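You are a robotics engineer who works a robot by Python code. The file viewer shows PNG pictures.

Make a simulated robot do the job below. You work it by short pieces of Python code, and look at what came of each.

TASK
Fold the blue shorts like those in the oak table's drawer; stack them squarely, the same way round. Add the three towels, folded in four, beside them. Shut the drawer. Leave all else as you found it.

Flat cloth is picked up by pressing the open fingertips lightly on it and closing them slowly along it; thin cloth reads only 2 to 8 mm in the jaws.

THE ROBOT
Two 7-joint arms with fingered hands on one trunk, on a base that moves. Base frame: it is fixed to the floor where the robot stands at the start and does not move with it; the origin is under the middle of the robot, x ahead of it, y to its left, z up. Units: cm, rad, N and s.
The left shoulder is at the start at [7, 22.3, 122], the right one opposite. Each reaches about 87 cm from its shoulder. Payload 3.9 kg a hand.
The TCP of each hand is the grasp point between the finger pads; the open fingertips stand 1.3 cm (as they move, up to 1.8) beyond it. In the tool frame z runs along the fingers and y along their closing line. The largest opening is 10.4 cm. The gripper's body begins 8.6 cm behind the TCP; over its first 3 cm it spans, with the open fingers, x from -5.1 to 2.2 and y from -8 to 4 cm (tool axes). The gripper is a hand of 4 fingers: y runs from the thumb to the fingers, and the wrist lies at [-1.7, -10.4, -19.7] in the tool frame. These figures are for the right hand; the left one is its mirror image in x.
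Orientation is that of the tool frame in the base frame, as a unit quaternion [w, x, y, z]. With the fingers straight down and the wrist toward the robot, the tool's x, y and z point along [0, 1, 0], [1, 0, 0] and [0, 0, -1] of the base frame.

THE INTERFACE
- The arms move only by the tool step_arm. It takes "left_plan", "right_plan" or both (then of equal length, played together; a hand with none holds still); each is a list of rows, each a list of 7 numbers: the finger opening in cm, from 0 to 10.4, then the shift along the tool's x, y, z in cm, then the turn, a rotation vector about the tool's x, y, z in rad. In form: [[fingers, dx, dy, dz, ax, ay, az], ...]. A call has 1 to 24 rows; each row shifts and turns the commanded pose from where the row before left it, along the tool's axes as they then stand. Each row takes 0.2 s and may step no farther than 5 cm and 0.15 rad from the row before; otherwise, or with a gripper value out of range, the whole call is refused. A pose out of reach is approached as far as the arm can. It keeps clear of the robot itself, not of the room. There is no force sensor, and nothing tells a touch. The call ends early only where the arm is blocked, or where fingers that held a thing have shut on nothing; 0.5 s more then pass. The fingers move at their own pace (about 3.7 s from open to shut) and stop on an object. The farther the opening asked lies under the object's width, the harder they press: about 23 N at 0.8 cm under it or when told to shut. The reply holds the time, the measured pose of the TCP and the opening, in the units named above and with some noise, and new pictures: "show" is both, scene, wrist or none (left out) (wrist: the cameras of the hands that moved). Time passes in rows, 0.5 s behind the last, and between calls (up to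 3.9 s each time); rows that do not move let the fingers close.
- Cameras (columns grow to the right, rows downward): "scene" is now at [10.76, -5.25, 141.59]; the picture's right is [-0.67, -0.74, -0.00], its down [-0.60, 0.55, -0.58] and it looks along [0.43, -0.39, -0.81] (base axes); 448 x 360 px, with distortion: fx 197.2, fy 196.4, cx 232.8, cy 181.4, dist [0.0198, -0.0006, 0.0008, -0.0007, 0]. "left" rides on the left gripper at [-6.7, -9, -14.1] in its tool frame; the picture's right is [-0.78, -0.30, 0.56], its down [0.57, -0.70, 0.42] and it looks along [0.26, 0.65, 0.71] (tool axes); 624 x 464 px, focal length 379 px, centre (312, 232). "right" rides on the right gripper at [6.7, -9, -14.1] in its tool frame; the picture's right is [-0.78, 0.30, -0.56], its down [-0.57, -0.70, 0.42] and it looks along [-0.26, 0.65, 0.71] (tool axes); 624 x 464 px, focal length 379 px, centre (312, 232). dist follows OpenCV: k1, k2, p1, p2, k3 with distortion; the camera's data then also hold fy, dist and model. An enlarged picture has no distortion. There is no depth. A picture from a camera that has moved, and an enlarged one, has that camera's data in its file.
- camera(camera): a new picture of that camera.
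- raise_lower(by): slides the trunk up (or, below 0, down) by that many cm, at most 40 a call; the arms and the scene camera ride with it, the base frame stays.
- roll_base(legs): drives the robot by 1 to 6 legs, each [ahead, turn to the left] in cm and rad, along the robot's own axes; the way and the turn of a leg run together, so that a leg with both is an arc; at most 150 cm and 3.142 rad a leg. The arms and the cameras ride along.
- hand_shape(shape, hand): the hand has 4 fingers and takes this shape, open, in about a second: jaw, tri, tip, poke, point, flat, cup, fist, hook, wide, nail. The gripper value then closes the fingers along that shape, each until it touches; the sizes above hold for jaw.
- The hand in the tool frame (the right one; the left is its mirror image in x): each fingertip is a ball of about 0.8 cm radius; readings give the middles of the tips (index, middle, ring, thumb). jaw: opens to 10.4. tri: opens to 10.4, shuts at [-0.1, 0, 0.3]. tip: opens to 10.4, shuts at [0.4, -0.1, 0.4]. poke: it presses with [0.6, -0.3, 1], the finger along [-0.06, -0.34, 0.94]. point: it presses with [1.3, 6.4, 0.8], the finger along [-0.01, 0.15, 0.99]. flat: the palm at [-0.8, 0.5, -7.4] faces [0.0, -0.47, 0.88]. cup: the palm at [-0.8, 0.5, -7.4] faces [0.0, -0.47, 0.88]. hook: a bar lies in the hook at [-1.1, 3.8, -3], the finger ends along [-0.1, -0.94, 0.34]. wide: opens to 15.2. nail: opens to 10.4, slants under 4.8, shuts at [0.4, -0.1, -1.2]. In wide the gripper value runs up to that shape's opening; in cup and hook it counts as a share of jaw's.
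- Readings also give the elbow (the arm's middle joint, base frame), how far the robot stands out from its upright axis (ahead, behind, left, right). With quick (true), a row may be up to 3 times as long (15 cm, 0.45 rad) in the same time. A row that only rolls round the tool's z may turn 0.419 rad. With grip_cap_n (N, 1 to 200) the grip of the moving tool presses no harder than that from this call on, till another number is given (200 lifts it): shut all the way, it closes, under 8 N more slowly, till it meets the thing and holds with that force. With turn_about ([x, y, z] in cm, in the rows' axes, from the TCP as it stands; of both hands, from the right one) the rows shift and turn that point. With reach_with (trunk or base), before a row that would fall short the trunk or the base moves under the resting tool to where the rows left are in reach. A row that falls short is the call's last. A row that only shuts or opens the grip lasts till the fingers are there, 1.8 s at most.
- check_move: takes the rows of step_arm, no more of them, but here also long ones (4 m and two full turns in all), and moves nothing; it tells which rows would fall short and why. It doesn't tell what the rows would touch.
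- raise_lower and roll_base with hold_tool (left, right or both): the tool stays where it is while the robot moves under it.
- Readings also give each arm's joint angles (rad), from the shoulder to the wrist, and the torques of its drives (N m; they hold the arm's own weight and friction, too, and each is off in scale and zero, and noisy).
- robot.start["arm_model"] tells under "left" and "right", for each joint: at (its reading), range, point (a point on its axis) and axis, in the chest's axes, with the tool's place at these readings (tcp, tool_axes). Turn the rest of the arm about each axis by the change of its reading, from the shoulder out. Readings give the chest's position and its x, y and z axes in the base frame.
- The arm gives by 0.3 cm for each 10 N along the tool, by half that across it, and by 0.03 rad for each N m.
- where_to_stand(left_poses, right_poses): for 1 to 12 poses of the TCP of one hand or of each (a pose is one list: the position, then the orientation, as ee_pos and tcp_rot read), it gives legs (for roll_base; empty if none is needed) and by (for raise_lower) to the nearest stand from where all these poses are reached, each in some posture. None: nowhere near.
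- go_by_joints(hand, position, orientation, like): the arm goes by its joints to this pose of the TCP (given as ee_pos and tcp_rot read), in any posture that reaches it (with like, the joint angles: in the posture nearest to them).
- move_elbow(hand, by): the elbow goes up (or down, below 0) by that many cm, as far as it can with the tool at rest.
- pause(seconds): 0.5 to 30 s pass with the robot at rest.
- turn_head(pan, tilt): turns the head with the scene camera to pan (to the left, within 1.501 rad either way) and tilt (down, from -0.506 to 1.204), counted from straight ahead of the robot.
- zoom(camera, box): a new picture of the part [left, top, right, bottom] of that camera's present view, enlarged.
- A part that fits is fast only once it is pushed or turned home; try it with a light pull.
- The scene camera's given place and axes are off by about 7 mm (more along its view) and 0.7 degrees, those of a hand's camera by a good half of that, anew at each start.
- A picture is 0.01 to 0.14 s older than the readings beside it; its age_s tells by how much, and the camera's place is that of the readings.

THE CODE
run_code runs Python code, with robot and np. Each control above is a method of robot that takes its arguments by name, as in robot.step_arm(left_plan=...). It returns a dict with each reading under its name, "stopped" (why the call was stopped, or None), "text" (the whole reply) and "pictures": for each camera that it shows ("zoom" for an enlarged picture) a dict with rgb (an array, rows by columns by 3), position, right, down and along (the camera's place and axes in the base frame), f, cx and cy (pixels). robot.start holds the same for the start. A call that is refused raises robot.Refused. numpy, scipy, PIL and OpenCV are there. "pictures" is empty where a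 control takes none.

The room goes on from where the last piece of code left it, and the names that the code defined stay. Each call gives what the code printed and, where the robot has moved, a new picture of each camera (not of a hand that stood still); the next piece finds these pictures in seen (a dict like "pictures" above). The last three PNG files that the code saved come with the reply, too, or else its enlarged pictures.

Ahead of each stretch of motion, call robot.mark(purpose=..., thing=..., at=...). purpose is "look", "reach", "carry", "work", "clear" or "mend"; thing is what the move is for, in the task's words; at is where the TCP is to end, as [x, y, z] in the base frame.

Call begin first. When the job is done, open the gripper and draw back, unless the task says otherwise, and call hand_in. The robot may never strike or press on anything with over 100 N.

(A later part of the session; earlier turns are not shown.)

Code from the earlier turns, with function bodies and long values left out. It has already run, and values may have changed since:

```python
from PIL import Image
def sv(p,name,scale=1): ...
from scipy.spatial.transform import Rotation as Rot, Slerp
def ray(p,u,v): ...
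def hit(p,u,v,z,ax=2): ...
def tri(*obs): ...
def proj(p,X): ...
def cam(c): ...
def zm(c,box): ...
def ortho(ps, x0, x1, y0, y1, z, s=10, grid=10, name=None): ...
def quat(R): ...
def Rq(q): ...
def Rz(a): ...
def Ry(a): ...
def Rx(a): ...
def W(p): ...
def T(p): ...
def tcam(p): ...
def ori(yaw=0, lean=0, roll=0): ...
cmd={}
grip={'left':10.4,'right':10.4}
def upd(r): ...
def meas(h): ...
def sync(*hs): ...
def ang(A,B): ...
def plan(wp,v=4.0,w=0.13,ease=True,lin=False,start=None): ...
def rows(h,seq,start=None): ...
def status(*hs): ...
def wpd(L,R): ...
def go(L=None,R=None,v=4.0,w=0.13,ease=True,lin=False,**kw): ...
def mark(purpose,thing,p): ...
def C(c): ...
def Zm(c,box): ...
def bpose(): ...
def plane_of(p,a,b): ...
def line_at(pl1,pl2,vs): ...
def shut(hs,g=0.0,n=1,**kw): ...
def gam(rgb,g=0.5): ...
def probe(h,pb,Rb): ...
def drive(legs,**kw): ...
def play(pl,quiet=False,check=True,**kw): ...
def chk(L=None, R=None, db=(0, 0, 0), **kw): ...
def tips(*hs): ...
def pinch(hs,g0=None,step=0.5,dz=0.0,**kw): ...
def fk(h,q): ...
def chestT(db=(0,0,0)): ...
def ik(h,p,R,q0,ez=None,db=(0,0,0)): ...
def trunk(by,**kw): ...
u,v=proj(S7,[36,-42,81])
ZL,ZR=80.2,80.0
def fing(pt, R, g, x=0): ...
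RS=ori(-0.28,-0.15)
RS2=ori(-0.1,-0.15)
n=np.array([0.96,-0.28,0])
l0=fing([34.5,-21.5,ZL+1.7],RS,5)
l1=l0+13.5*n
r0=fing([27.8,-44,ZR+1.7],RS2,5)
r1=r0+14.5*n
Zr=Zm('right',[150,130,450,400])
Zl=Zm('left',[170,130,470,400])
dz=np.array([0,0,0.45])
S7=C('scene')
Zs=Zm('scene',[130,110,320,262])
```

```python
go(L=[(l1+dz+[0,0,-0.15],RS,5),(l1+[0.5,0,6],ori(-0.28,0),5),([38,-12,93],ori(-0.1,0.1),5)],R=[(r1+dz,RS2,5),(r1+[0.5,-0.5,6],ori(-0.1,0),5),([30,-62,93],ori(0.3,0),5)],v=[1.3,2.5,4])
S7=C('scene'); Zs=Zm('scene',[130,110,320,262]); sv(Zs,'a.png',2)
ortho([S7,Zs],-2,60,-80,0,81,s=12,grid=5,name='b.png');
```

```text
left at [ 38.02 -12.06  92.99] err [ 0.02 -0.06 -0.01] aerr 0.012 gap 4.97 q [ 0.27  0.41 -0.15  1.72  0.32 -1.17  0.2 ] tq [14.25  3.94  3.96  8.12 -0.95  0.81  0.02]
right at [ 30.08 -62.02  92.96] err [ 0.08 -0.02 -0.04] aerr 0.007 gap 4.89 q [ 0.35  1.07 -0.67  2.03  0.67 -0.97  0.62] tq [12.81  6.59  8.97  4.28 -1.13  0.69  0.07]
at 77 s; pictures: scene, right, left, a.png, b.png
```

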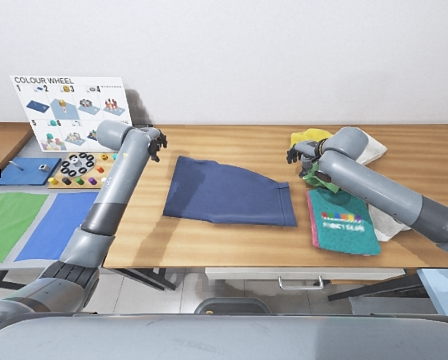

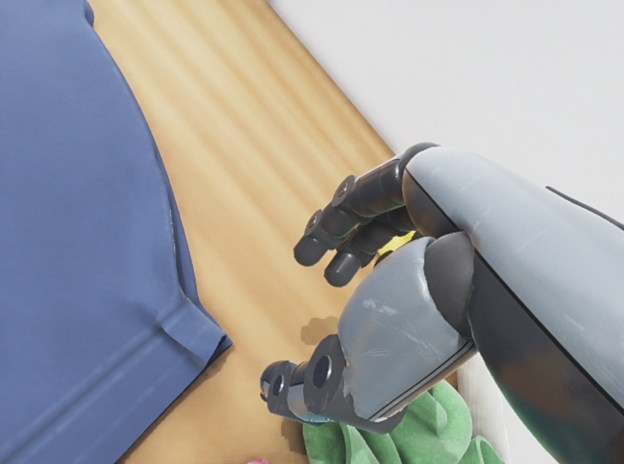

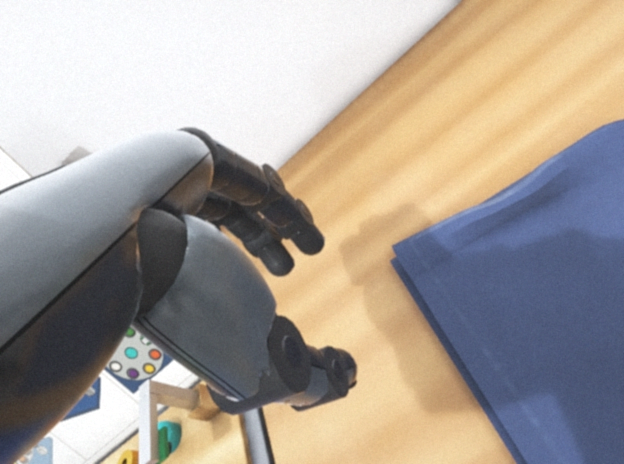

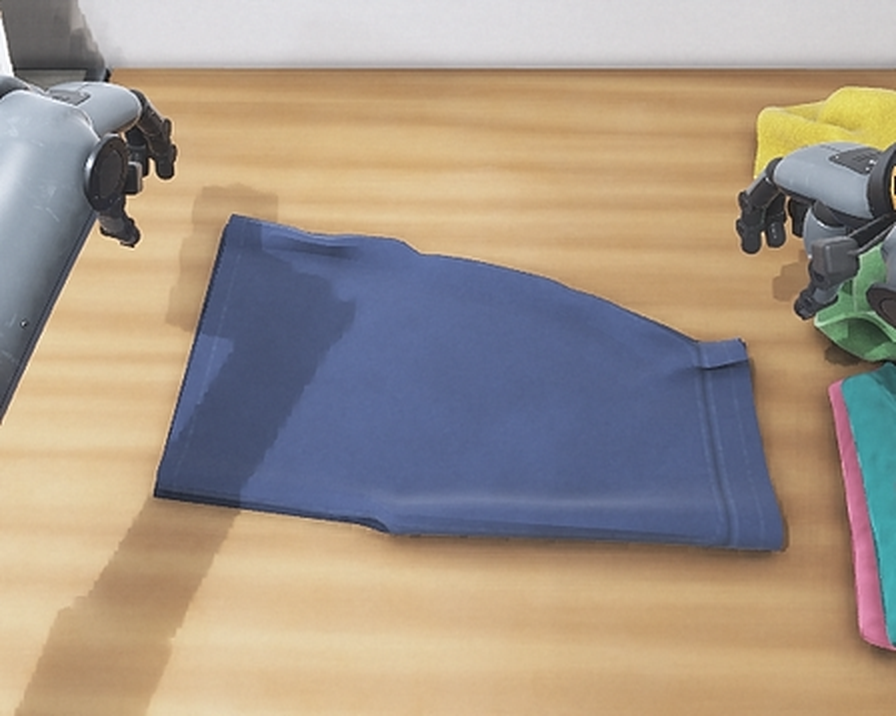

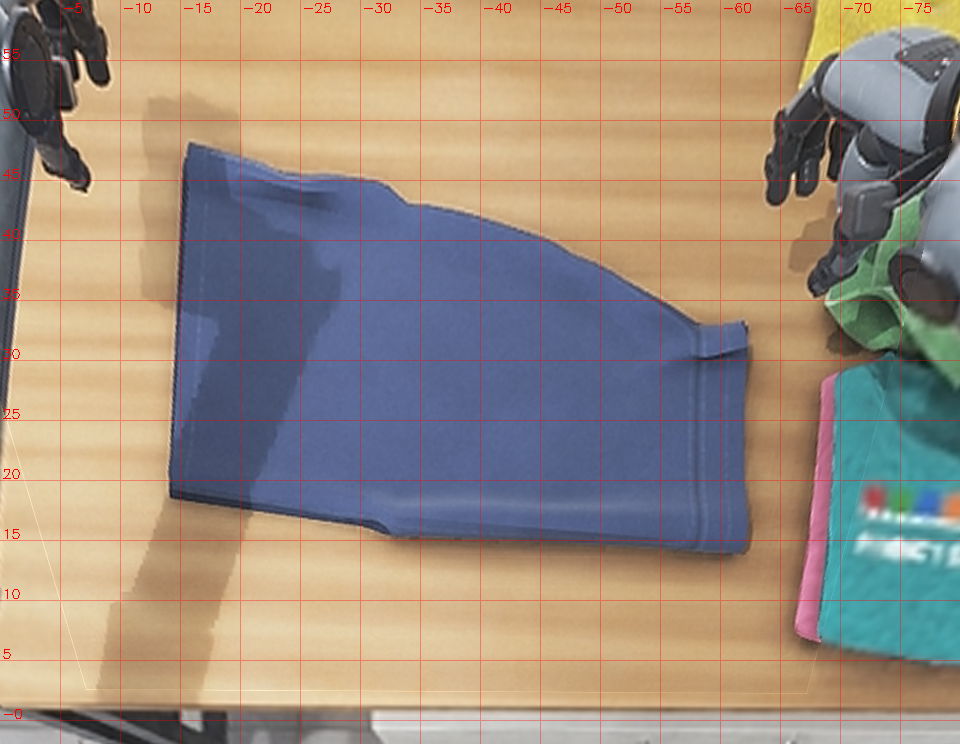

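```python
OL=ori(-np.pi/2-0.05+0.15,-0.04); OR=ori(np.pi/2-0.05-0.15,0.06)
PL=np.array([16.4,-60.4,ZL+1.25]); PR=np.array([29.3,-60.4,ZR+1.25]); nn=np.array([0.05,1,0]); D=45.6
def foldpath(P,Rm,D,n,zend,Rend=None,g=0):
    h=D/2; up=np.array([0,0,1.]); ze=zend-P[2]
    pts=[P+n*2+up*3.0,P+n*(h-6)+up*(h-5.5),P+n*(h+ze/2)+up*(h-2.8+ze/2),P+n*(h+6+ze)+up*(h-6),P+n*D+up*ze]
    Rs=Slerp([0,1],Rot.from_matrix([Rm,Rm if Rend is None else Rend]))([0,0.2,0.5,0.75,1]).as_matrix()
    return [(p,R,g) for p,R in zip(pts,Rs)]
OLe=ori(-np.pi/2+0.1,0.35); ORe=ori(np.pi/2-0.2,-0.3)
aL=[([22,-40,92],ori(-0.9,0),4.6),(PL+[0,0.5,4],OL,4.6),(PL,OL,4.6)]; aR=[([30,-62,90],ori(1.0,0),4.6),(PR+[0,0,4],OR,4.6),(PR,OR,4.6)]
chk(L=aL,R=aR)
chk(L=aL+foldpath(PL,OL,D,nn,83.8,OLe),R=aR+foldpath(PR,OR,D,nn,83.6,ORe))
```

```text
16 rows; ['every row is in reach']
31 rows; ['right hand would fall short: row 23, 24 (row 23: the arm is stretched; short by 4.7 cm and 0.017 rad; no clear posture reaches the last pose from here; it does with the base 20.0 cm ahead and 0.0 to the left and the trunk moved by -30.0; with reach_with the robot looks for a place from which the rows are in reach)']
at 77 s; pictures: scene
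```

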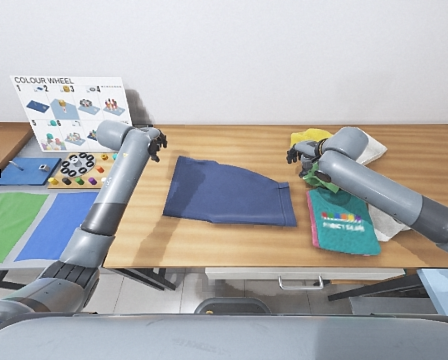

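```python
OL=ori(-1.25,-0.04); OR=ori(1.35,0.06)
PL=np.array([29.2,-60.4,ZL+1.25]); PR=np.array([16.6,-60.4,ZR+1.25])
OLe=ori(-1.4,0.35); ORe=ori(1.3,-0.15)
aL=[([33,-38,92],ori(-0.8,0),4.6),(PL+[0,0.5,4],OL,4.6),(PL,OL,4.6)]; aR=[([19,-62,91],ori(1.0,0),4.6),(PR+[0,0,4],OR,4.6),(PR,OR,4.6)]
chk(L=aL,R=aR)
chk(L=aL+foldpath(PL,OL,D,nn,83.8,OLe),R=aR+foldpath(PR,OR,D,nn,83.6,ORe))
```

```text
15 rows; ['every row is in reach']
30 rows; ['every row is in reach']
at 77 s; pictures: scene
```

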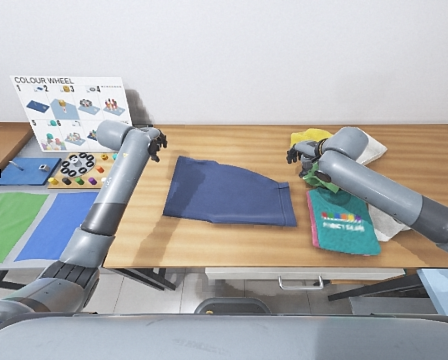

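```python
def touch(hs,want=0.25,step=0.35,maxn=4):
    if isinstance(hs,str): hs=[hs]
    for i in range(maxn):
        d={}
        for h in hs:
            e=meas(h)[0][2]-cmd[h][0][2]
            if e<0.14: d[h]=-step
            elif e>want+0.22: d[h]=e-want
        if not d: break
        play({h:[(cmd[h][0]+[0,0,d[h]],cmd[h][1],grip[h])] for h in d},quiet=True)
    status(*hs); tips(*hs)
mark('reach','blue shorts',PL)
go(L=aL,R=aR,v=[4,3,1.3])
touch(['left','right'])
Zr=Zm('right',[150,150,480,440]); sv(Zr,'a.png',1.3)
Zl=Zm('left',[150,150,480,440]); sv(Zl,'b.png',1.3)
```

```text
left at [ 29.08 -60.57  81.64] err [-0.12 -0.17  0.19] aerr 0.004 gap 4.56 q [ 1.   -0.04 -1.2   0.9   1.05 -0.76 -0.2 ] tq [13.54 -1.47  3.26  2.94 -0.35  0.13 -0.1 ]
right at [ 16.66 -60.41  81.37] err [ 0.06 -0.01  0.12] aerr 0.005 gap 4.67 q [ 0.25  1.19 -0.79  1.97  1.59 -0.73 -0.94] tq [ 8.46  7.91  7.06  3.82 -0.25  0.31  0.07]
left at [ 29.05 -60.59  81.66] err [-0.15 -0.19  0.21] aerr 0.005 gap 4.59 q [ 1.   -0.04 -1.2   0.89  1.05 -0.76 -0.2 ] tq [13.26 -1.34  2.86  2.59 -0.47  0.04 -0.03]
right at [ 16.68 -60.35  81.27] err [0.08 0.05 0.37] aerr 0.007 gap 4.64 q [ 0.25  1.19 -0.79  1.97  1.59 -0.73 -0.94] tq [ 7.03  7.44  4.7   2.64 -0.45 -0.01  0.01]
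left tips z [81.1  81.17 81.46 81.47] tool [[-0.96, 3.1, 0.42], [1.08, 3.06, 0.36], [3.16, 3.12, 0.07], [0.0, -3.2, 0.33]]
right tips z [81.14 81.17 81.49 80.83] tool [[0.95, 3.0, 0.33], [-1.08, 3.07, 0.31], [-3.17, 3.1, -0.01], [0.06, -3.22, 0.23]]
at 82 s; pictures: scene, right, left, a.png, b.png
```

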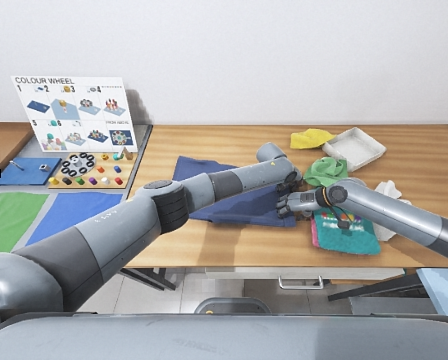

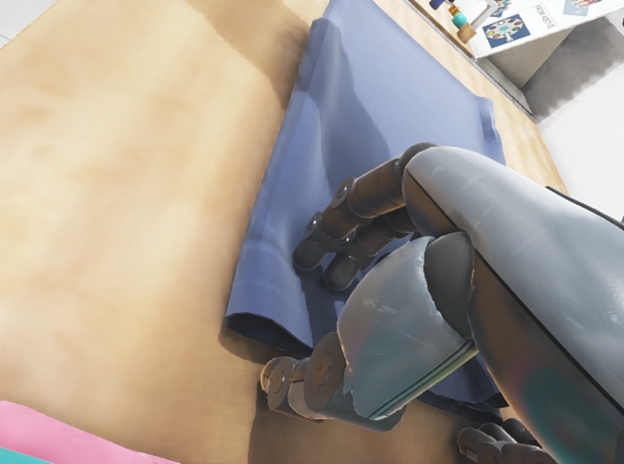

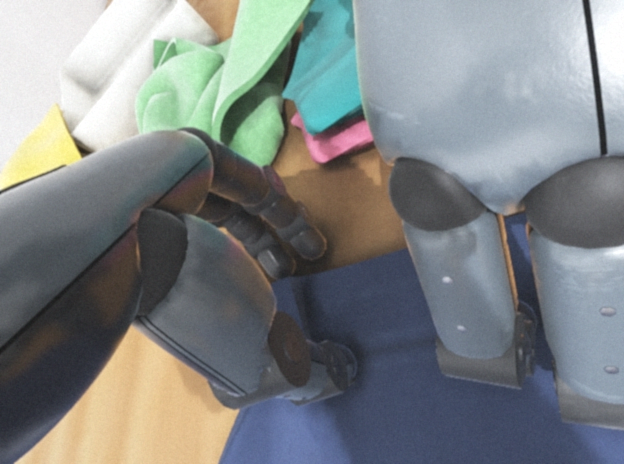

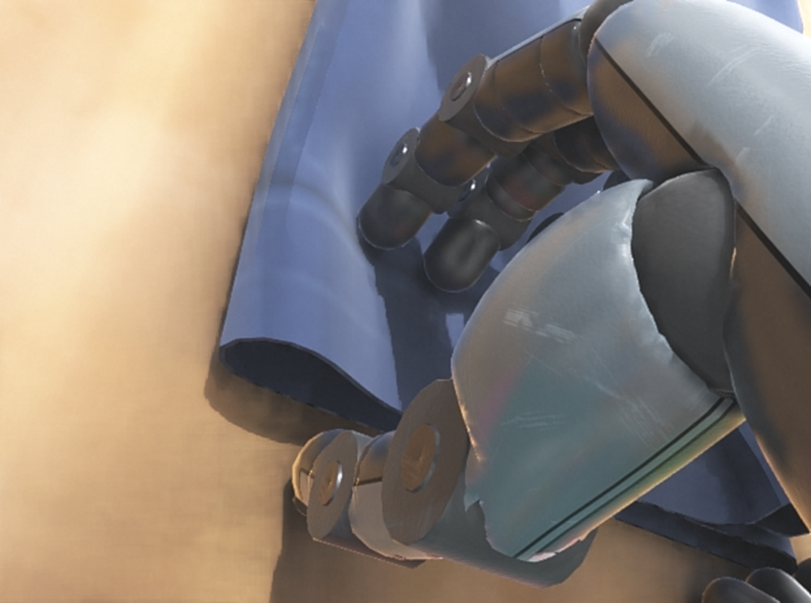

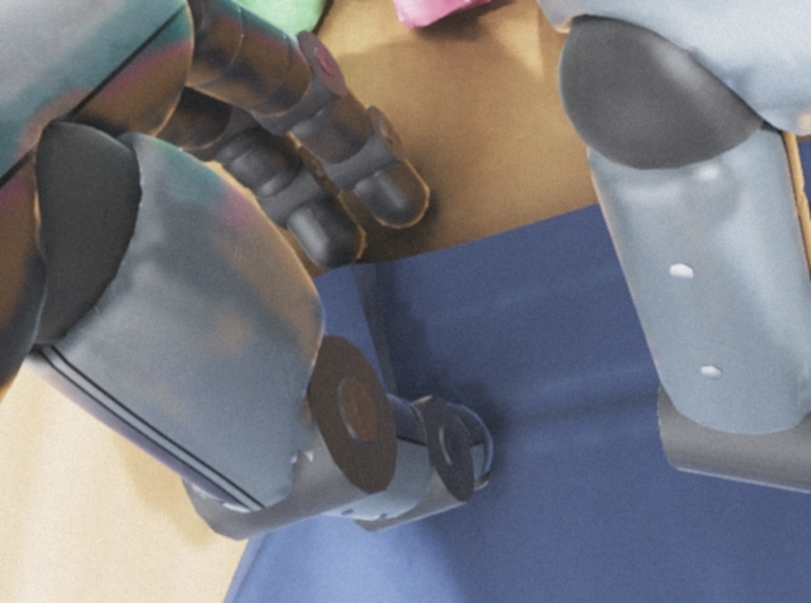

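```python
mark('work','blue shorts',PR+nn*D+[0,0,2.3])
pinch(['left','right'])
fL=foldpath(PL,OL,D,nn,83.8,OLe); fR=foldpath(PR,OR,D,nn,83.6,ORe)
go(L=[fL[0],(PL+nn*6+[0,0,7],OL,0)],R=[fR[0],(PR+nn*6+[0,0,7],OR,0)],v=1.6)
Zr=Zm('right',[100,100,500,464]); sv(Zr,'a.png',1.3)
Zl=Zm('left',[150,100,550,464]); sv(Zl,'b.png',1.3)
Zs=Zm('scene',[150,120,340,272]); sv(Zs,'c.png',2)
```

```text
left at [ 28.89 -60.55  81.69] err [-0.31 -0.15  0.24] aerr 0.003 gap 1.16 q [ 0.99 -0.04 -1.2   0.9   1.05 -0.76 -0.2 ] tq [14.46  0.15  4.12  2.42 -0.97  0.86 -0.19]
right at [ 16.86 -60.29  81.38] err [0.26 0.11 0.48] aerr 0.013 gap 0.86 q [ 0.25  1.19 -0.79  1.97  1.59 -0.73 -0.95] tq [ 4.94  7.93  3.42  2.53  0.06 -0.94  0.09]
left at [ 29.26 -54.53  88.22] err [-0.24 -0.13 -0.23] aerr 0.002 gap 0.65 q [ 0.95  0.26 -1.13  1.35  1.   -0.93 -0.09] tq [18.55  0.72  8.41  4.27 -1.42  0.81 -0.1 ]
right at [ 17.06 -54.48  88.21] err [ 0.16 -0.08 -0.04] aerr 0.010 gap 0.46 q [ 0.35  1.22 -0.81  2.17  1.44 -0.78 -0.62] tq [9.33 5.93 7.23 4.98 0.18 0.24 0.14]
at 86 s; pictures: scene, right, left, a.png, b.png, c.png
```

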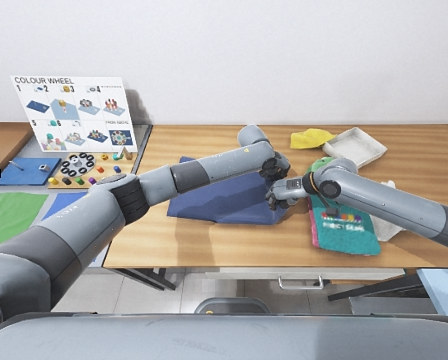

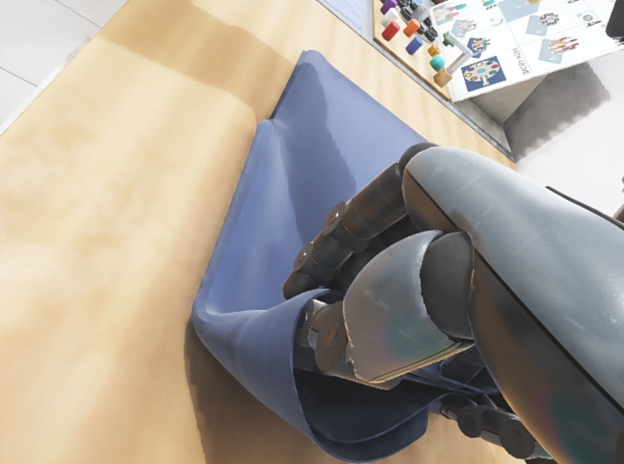

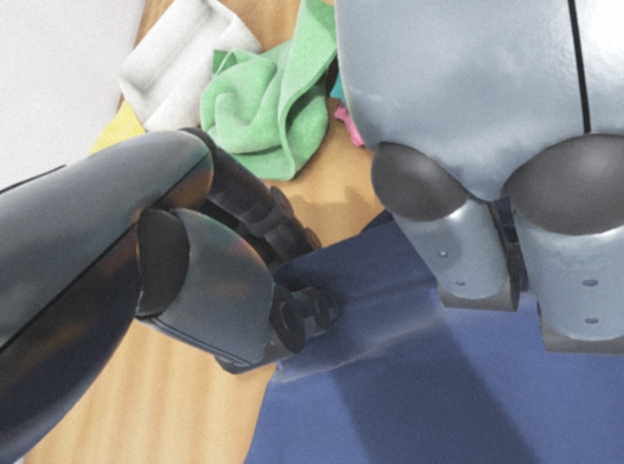

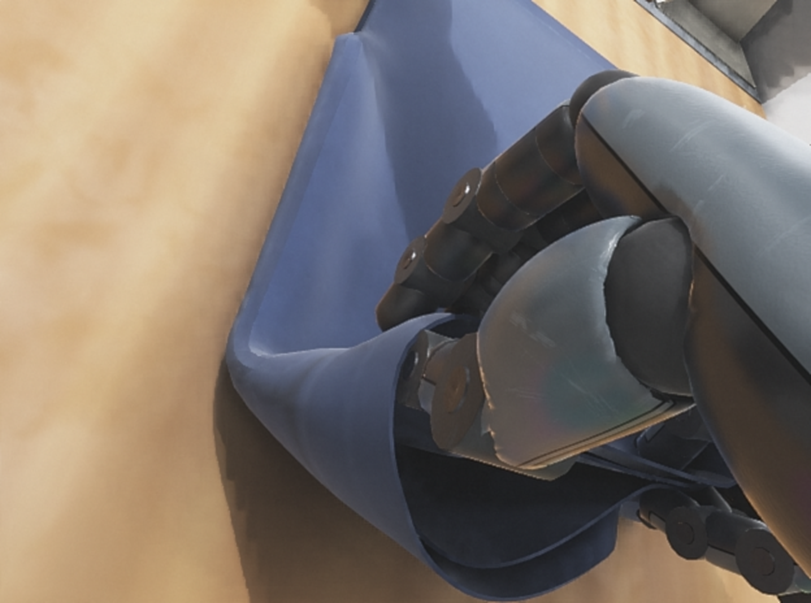

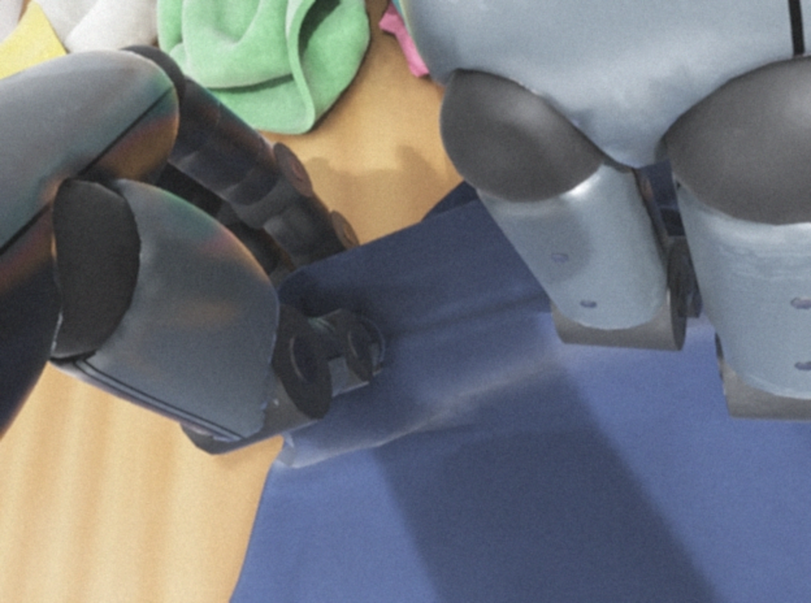

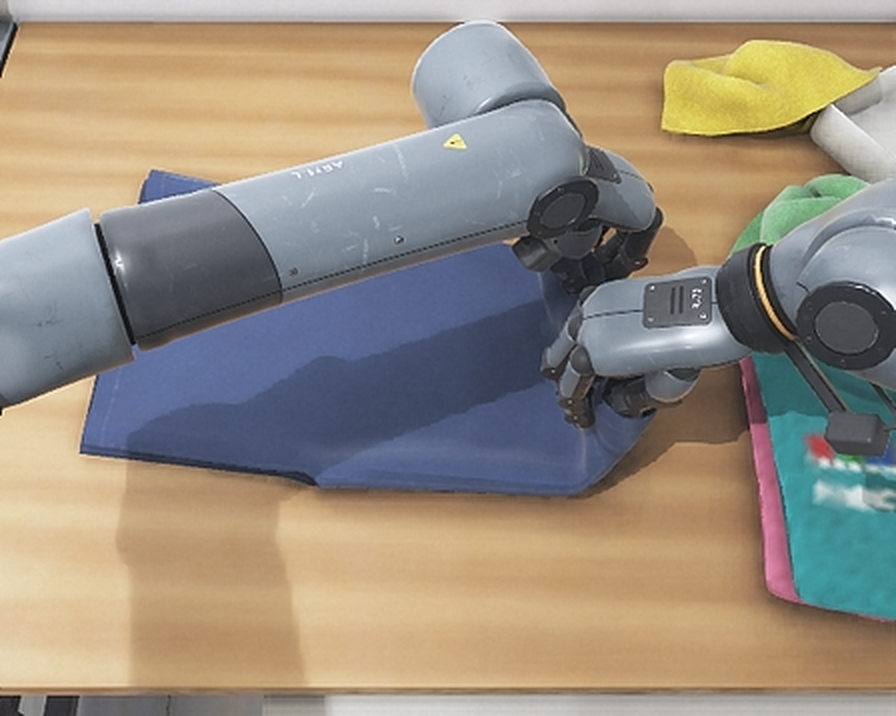

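```python
D=46.4
OLe=ori(-1.45,0.7); ORe=ori(1.4,-0.35)
fL=foldpath(PL,OL,D,nn,83.6,OLe); fR=foldpath(PR,OR,D,nn,83.8,ORe)
chk(L=fL[1:],R=fR[1:])
try:
    go(L=fL[1:4],R=fR[1:4],v=2.4)
except RuntimeError as e: print(e)
Zs=Zm('scene',[130,100,330,260]); sv(Zs,'c.png',2)
```

```text
15 rows; ['every row is in reach']
left at [ 30.56 -29.29  98.48] err [-0.21 -0.24 -0.17] aerr 0.008 gap 0.62 q [ 0.48  0.84 -0.43  1.69  1.92 -1.04 -1.05] tq [17.51  6.31  9.35  4.27 -0.28  1.71 -0.13]
right at [ 18.32 -28.8   98.31] err [ 0.14 -0.15 -0.14] aerr 0.008 gap 0.43 q [ 1.05  0.46 -1.14  1.89  1.11 -1.32  0.13] tq [14.04 -1.09  8.14  5.63  0.31  0.75  0.31]
at 90 s; pictures: scene, right, left, c.png
```

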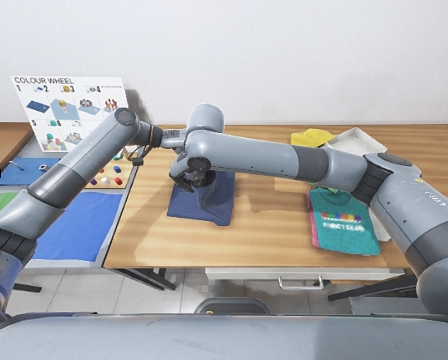

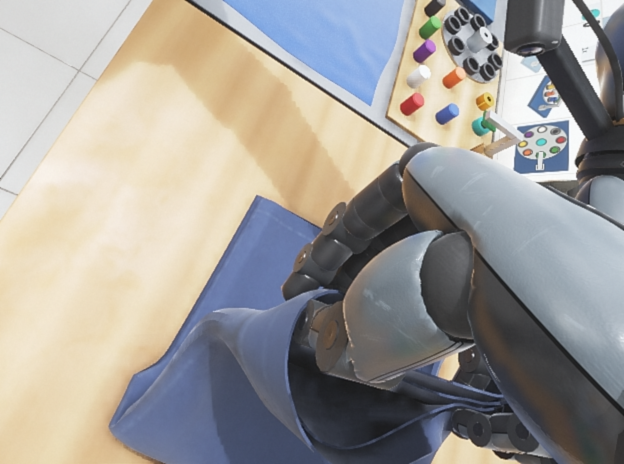

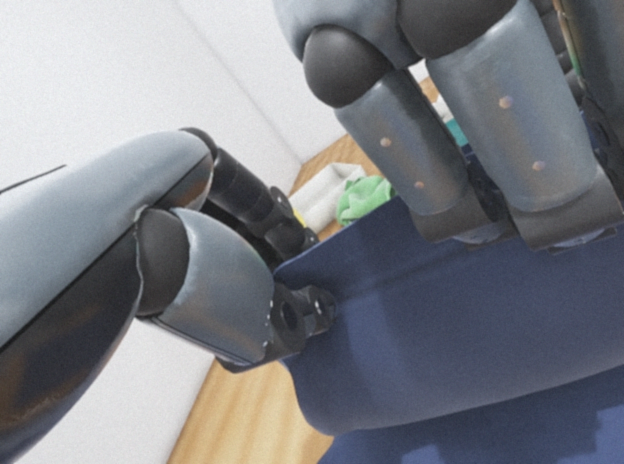

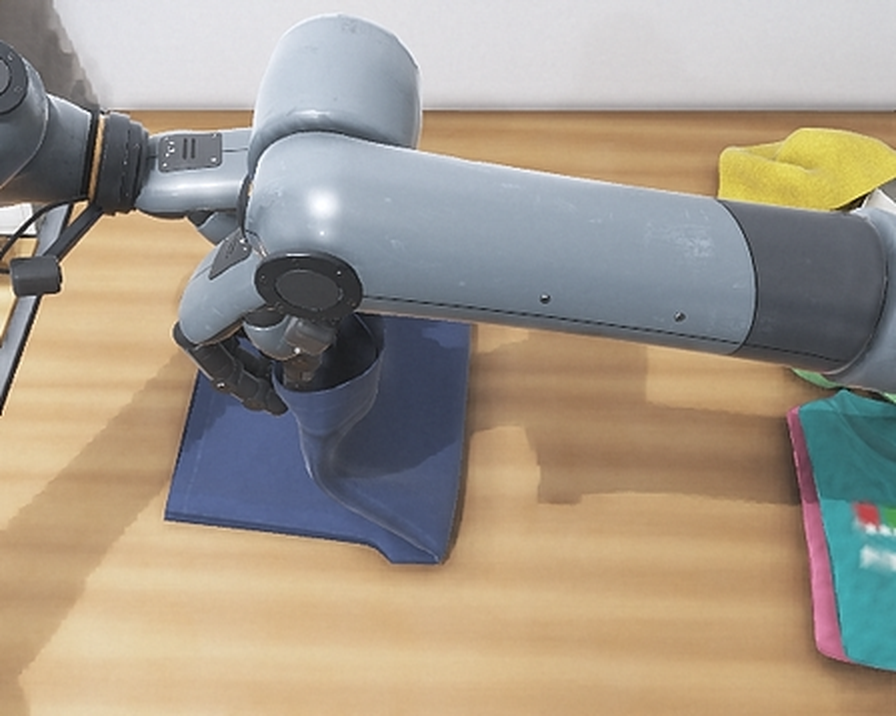

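```python
S7=C('scene'); ortho([S7,Zs],5,55,-55,15,81,s=14,grid=5,name='b.png');
print(hit(Zs,166/2,519/2,80.6),hit(Zs,443/2,563/2,80.8),hit(Zs,470/2,325/2,81))
```

```text
[ 18.47 -15.73  80.6 ] [ 14.45 -38.39  80.8 ] [ 38.14 -40.82  81.  ]
at 90 s; pictures: b.png
```

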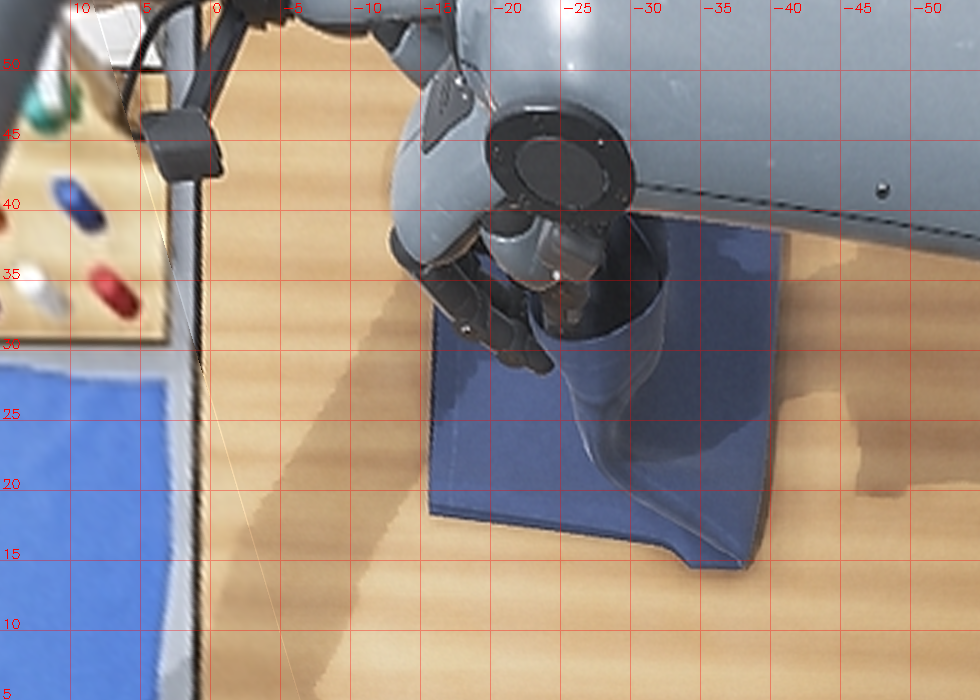

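```python
OLe=ori(-1.45,0.38)
go(L=[([30.8,-21.5,96.5],OLe,0)],R=[([18.3,-22.5,95.5],ori(1.38,-0.3),0)],v=1.8)
S7=C('scene'); Zs=Zm('scene',[130,100,330,260]); sv(Zs,'c.png',2); ortho([S7,Zs],5,55,-55,15,81,s=14,grid=5,name='b.png');
```

```text
left at [ 30.54 -21.8   96.27] err [-0.26 -0.3  -0.23] aerr 0.007 gap 0.59 q [ 0.5   0.92 -0.42  1.59  1.95 -1.19 -1.16] tq [17.65  8.94 10.35  4.07 -0.25  1.59 -0.11]
right at [ 18.37 -22.53  95.4 ] err [ 0.07 -0.03 -0.1 ] aerr 0.011 gap 0.43 q [ 1.12  0.24 -1.22  1.64  1.07 -1.3   0.15] tq [14.39 -2.15  7.64  5.43  0.33  0.47  0.28]
at 92 s; pictures: scene, right, left, c.png, b.png
```

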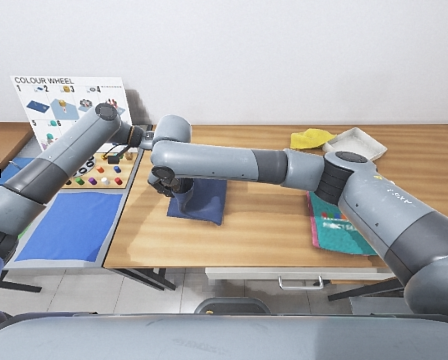

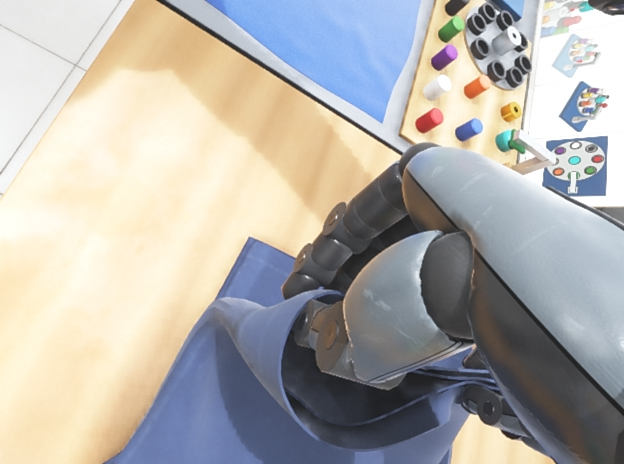

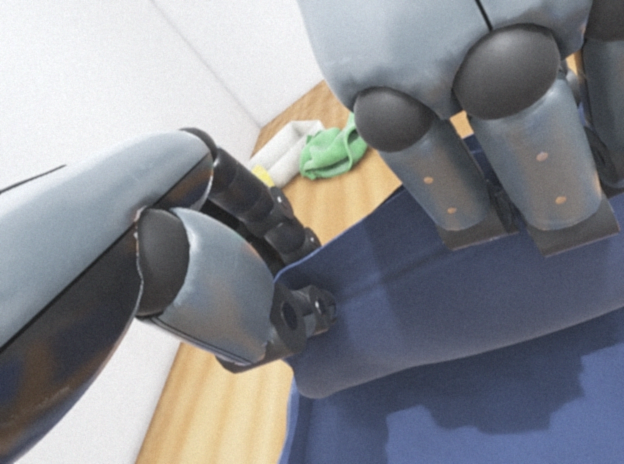

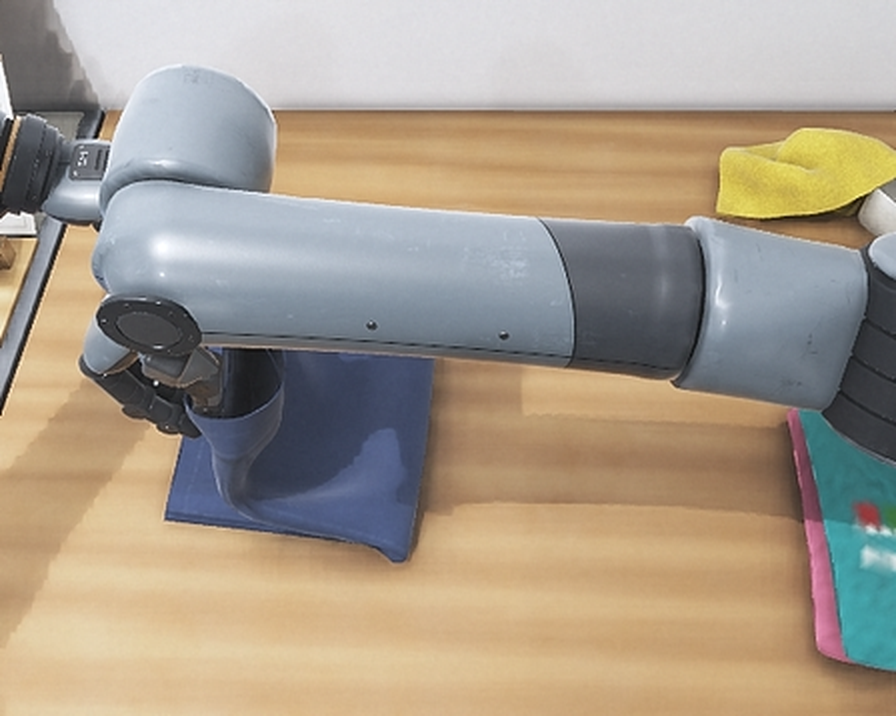

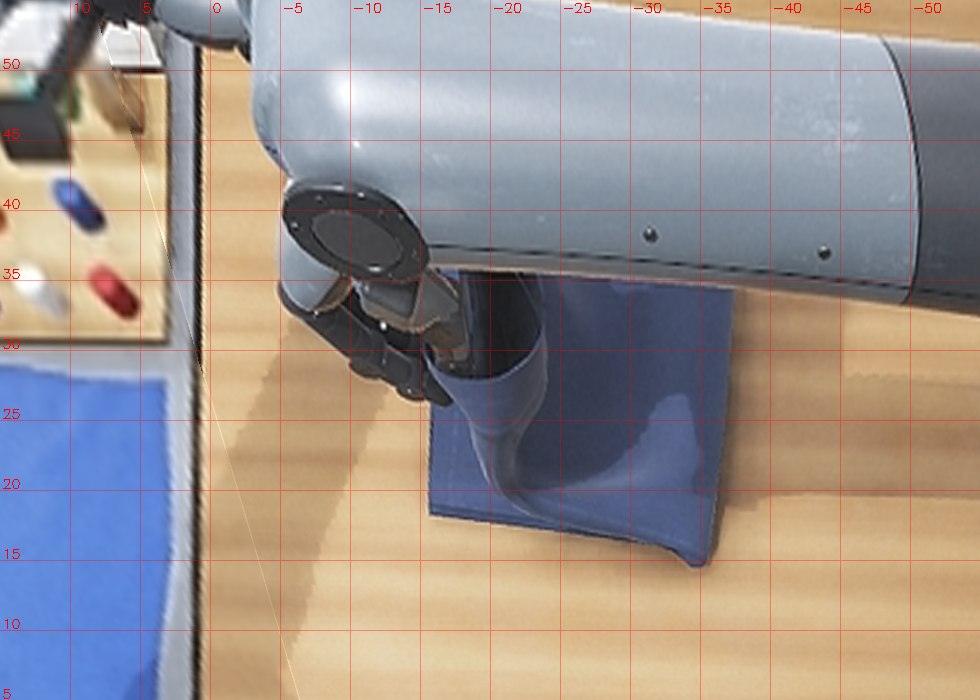

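```python
eL=np.array([31.2,-13.9,83.1]); eR=np.array([18.5,-13.7,83.2])
go(L=[(eL,OLe,0)],R=[(eR,ori(1.38,-0.35),0)],v=1.8)
S7=C('scene'); Zs=Zm('scene',[130,100,330,260]); sv(Zs,'c.png',2); ortho([S7,Zs],5,55,-55,15,81,s=14,grid=5,name='b.png');
```

```text
left at [ 30.94 -13.95  83.11] err [-0.26 -0.05  0.01] aerr 0.004 gap 0.59 q [ 0.52  0.75 -0.43  1.05  1.94 -1.33 -1.61] tq [18.17  8.48  6.66  5.    0.2   1.49 -0.23]
right at [ 18.6  -13.88  83.15] err [ 0.1  -0.18 -0.05] aerr 0.012 gap 0.32 q [ 1.27 -0.22 -1.55  0.91  1.29 -0.95  0.03] tq [13.09 -4.49  6.28  3.77  0.42  0.3   0.27]
at 95 s; pictures: scene, right, left, c.png, b.png
```

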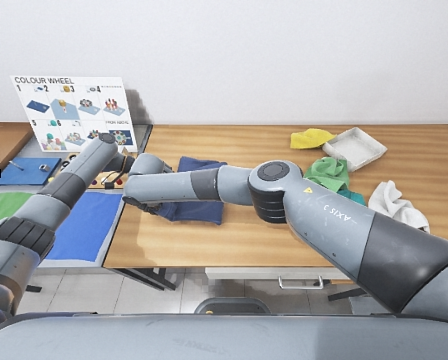

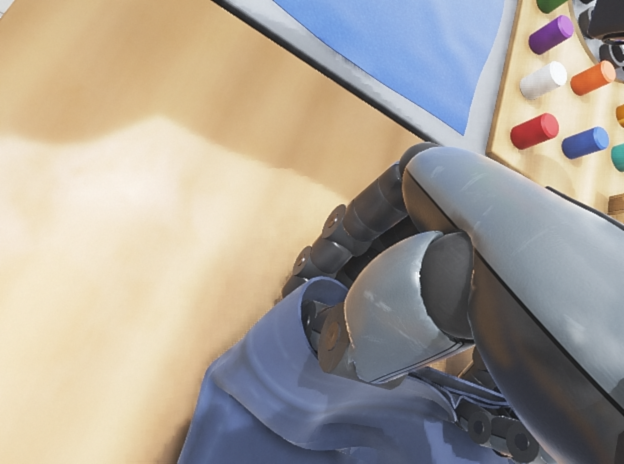

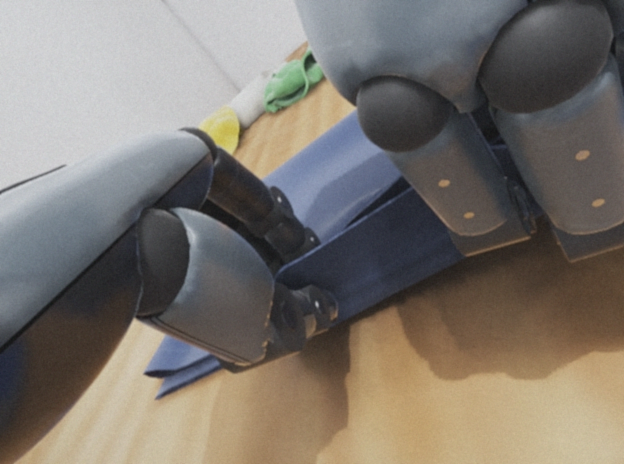

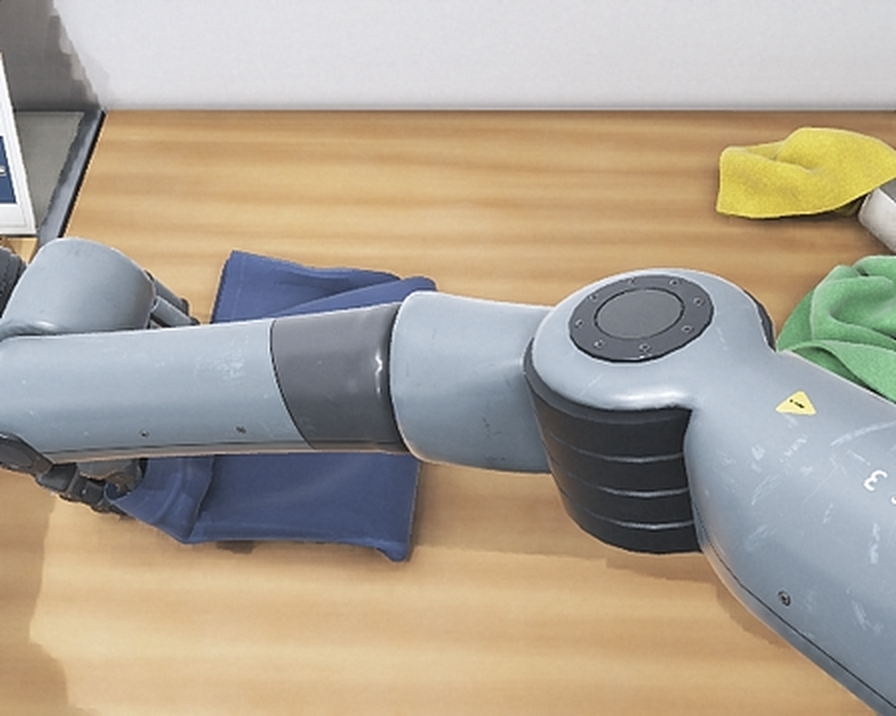

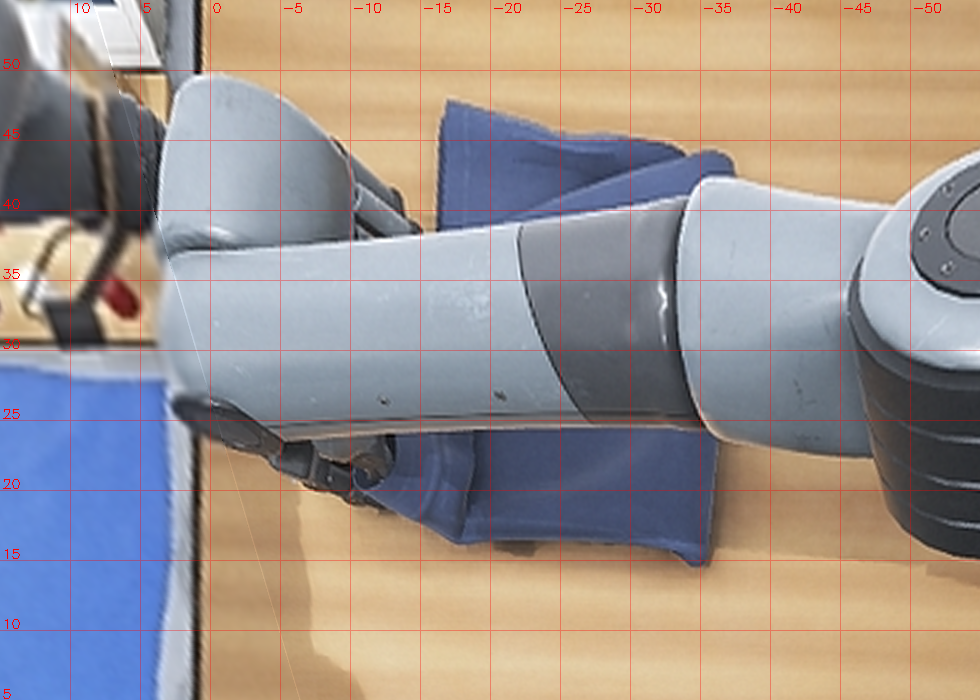

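```python
mark('clear','blue shorts',[16,-20,95])
ORe=cmd['right'][1]
play({'left':[(eL+[0,0.25*i,0],OLe,2.0) for i in (1,2,3)],'right':[(eR+[0,0.25*i,0.05*i],ORe,2.0) for i in (1,2,3)]},quiet=True)
L_=[(eL+[0.2,5.8,0.1],ori(-1.45,0.15),2.0),(eL+[0,7,6],ori(-1.3,0.1),3),([24,-5,95],ori(-0.6,0.1),4.5)]
R_=[(eR+[0.2,5.0,0.2],ori(1.38,-0.1),2.0),(eR+[0,5,6.5],ori(1.3,0),3),([14,-38,94],ori(1.0,0),4.5)]
chk(L=L_,R=R_)
go(L=L_,R=R_,v=[1.3,2.2,4])
S7=C('scene'); Zs=Zm('scene',[140,130,280,242]); sv(Zs,'c.png',2); ortho([S7,Zs],5,55,-55,15,81.3,s=14,grid=5,name='b.png');
```

```text
16 rows; ["right hand would fall short: row 1, 2 (row 1: the arm would meet the robot's body; short by 1.1 cm and 0.035 rad; another posture of the arm reaches the last pose; with reach_with the robot looks for a place from which the rows are in reach)"]
20 rows; right hand would fall short: row 1, 2 (row 1: the arm would meet the robot's body; short by 0.6 cm and 0.017 rad; another posture of the arm reaches the last pose; with reach_with the robot looks for a place from which the rows are in reach)
left fingertips at the last pose, as now bent (base frame): [[82.0, -5.5, 94.8], [83.5, -4.3, 94.8], [84.9, -3.0, 95.2], [80.2, -2.1, 94.5]]
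right fingertips at the last pose, as now bent (base frame): [[64.0, -31.4, 93.5], [65.3, -32.8, 93.5], [66.7, -34.3, 93.9], [61.5, -34.8, 93.6]]
Traceback (most recent call last):
  File "code45", line 8, in <module>
    go(L=L_,R=R_,v=[1.3,2.2,4])
    ~~^^^^^^^^^^^^^^^^^^^^^^^^^
  File "code7", line 75, in go
    def go(L=None,R=None,v=4.0,w=0.13,ease=True,lin=False,**kw): return play(plan(wpd(L,R),v,w,ease,lin),**kw)
                                                                        ~~~~^^^^^^^^^^^^^^^^^^^^^^^^^^^^^^^^^^
  File "code19", line 7, in play
    if 'fall short' in t: print(N,'rows;',t); raise RuntimeError('not in reach; nothing moved')
                                              ^^^^^^^^^^^^^^^^^^^^^^^^^^^^^^^^^^^^^^^^^^^^^^^^^
RuntimeError: not in reach; nothing moved
at 96 s; pictures: scene, right, left
```

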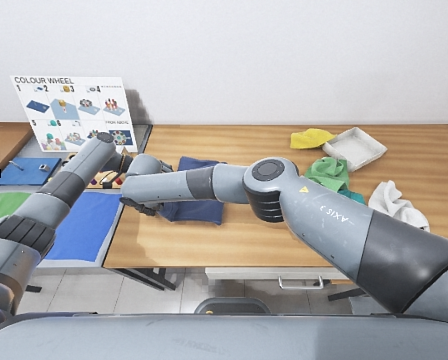

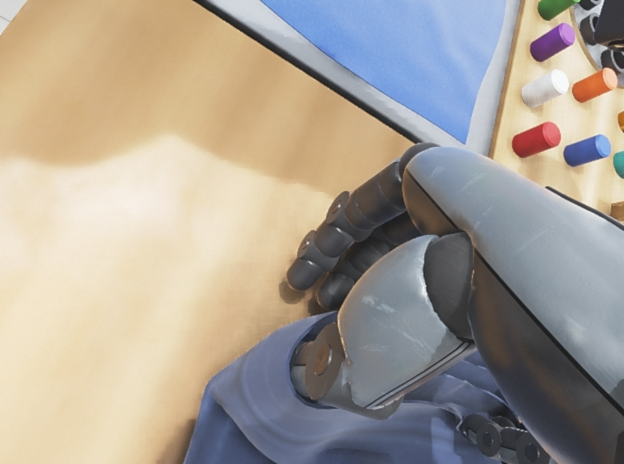

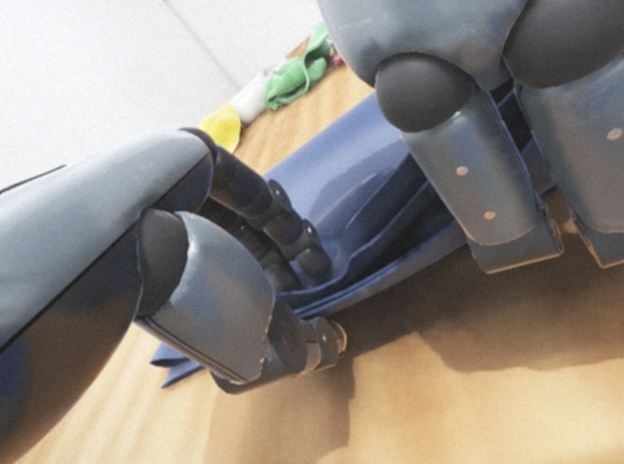

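```python
for ln,dv in ((0.0,5.0),(0.1,5.0),(0.1,4.3)):
    R_=[(eR+[0.2,dv,0.2],ori(1.38,ln),2.0),(eR+[0,dv,6.5],ori(1.3,ln+0.05),3),([14,-38,94],ori(1.0,0),4.5)]
    pl=plan(wpd(L_,R_),[1.3,2.2,4]); t=robot.check_move(**{h+'_plan':rows(h,pl[h][:24]) for h in pl})['text']; print(ln,dv,t[:120])
    if 'fall short' not in t: play(pl); break
S7=C('scene'); Zs=Zm('scene',[140,130,280,242]); sv(Zs,'c.png',2); ortho([S7,Zs],5,55,-55,15,81.3,s=14,grid=5,name='b.png');
```

```text
0.0 5.0 every row is in reach
left fingertips at the last pose, as now bent (base frame): [[82.0, -5.5, 94.8], [83.5, -4.3, 94.8
left at [24.01 -5.06 95.08] err [ 0.01 -0.06  0.08] aerr 0.008 gap 4.24 q [-0.14  1.54 -0.24  2.1   1.44 -0.53 -0.13] tq [ 8.95 10.01  8.46  1.32 -0.64  0.7  -0.01]
right at [ 13.91 -38.29  93.82] err [-0.09 -0.29 -0.18] aerr 0.005 gap 4.51 q [ 1.01  1.02 -1.55  2.34  0.54 -0.81  0.84] tq [12.71  2.4   7.77  3.67 -1.07  0.52  0.02]
at 100 s; pictures: scene, right, left, c.png, b.png
```

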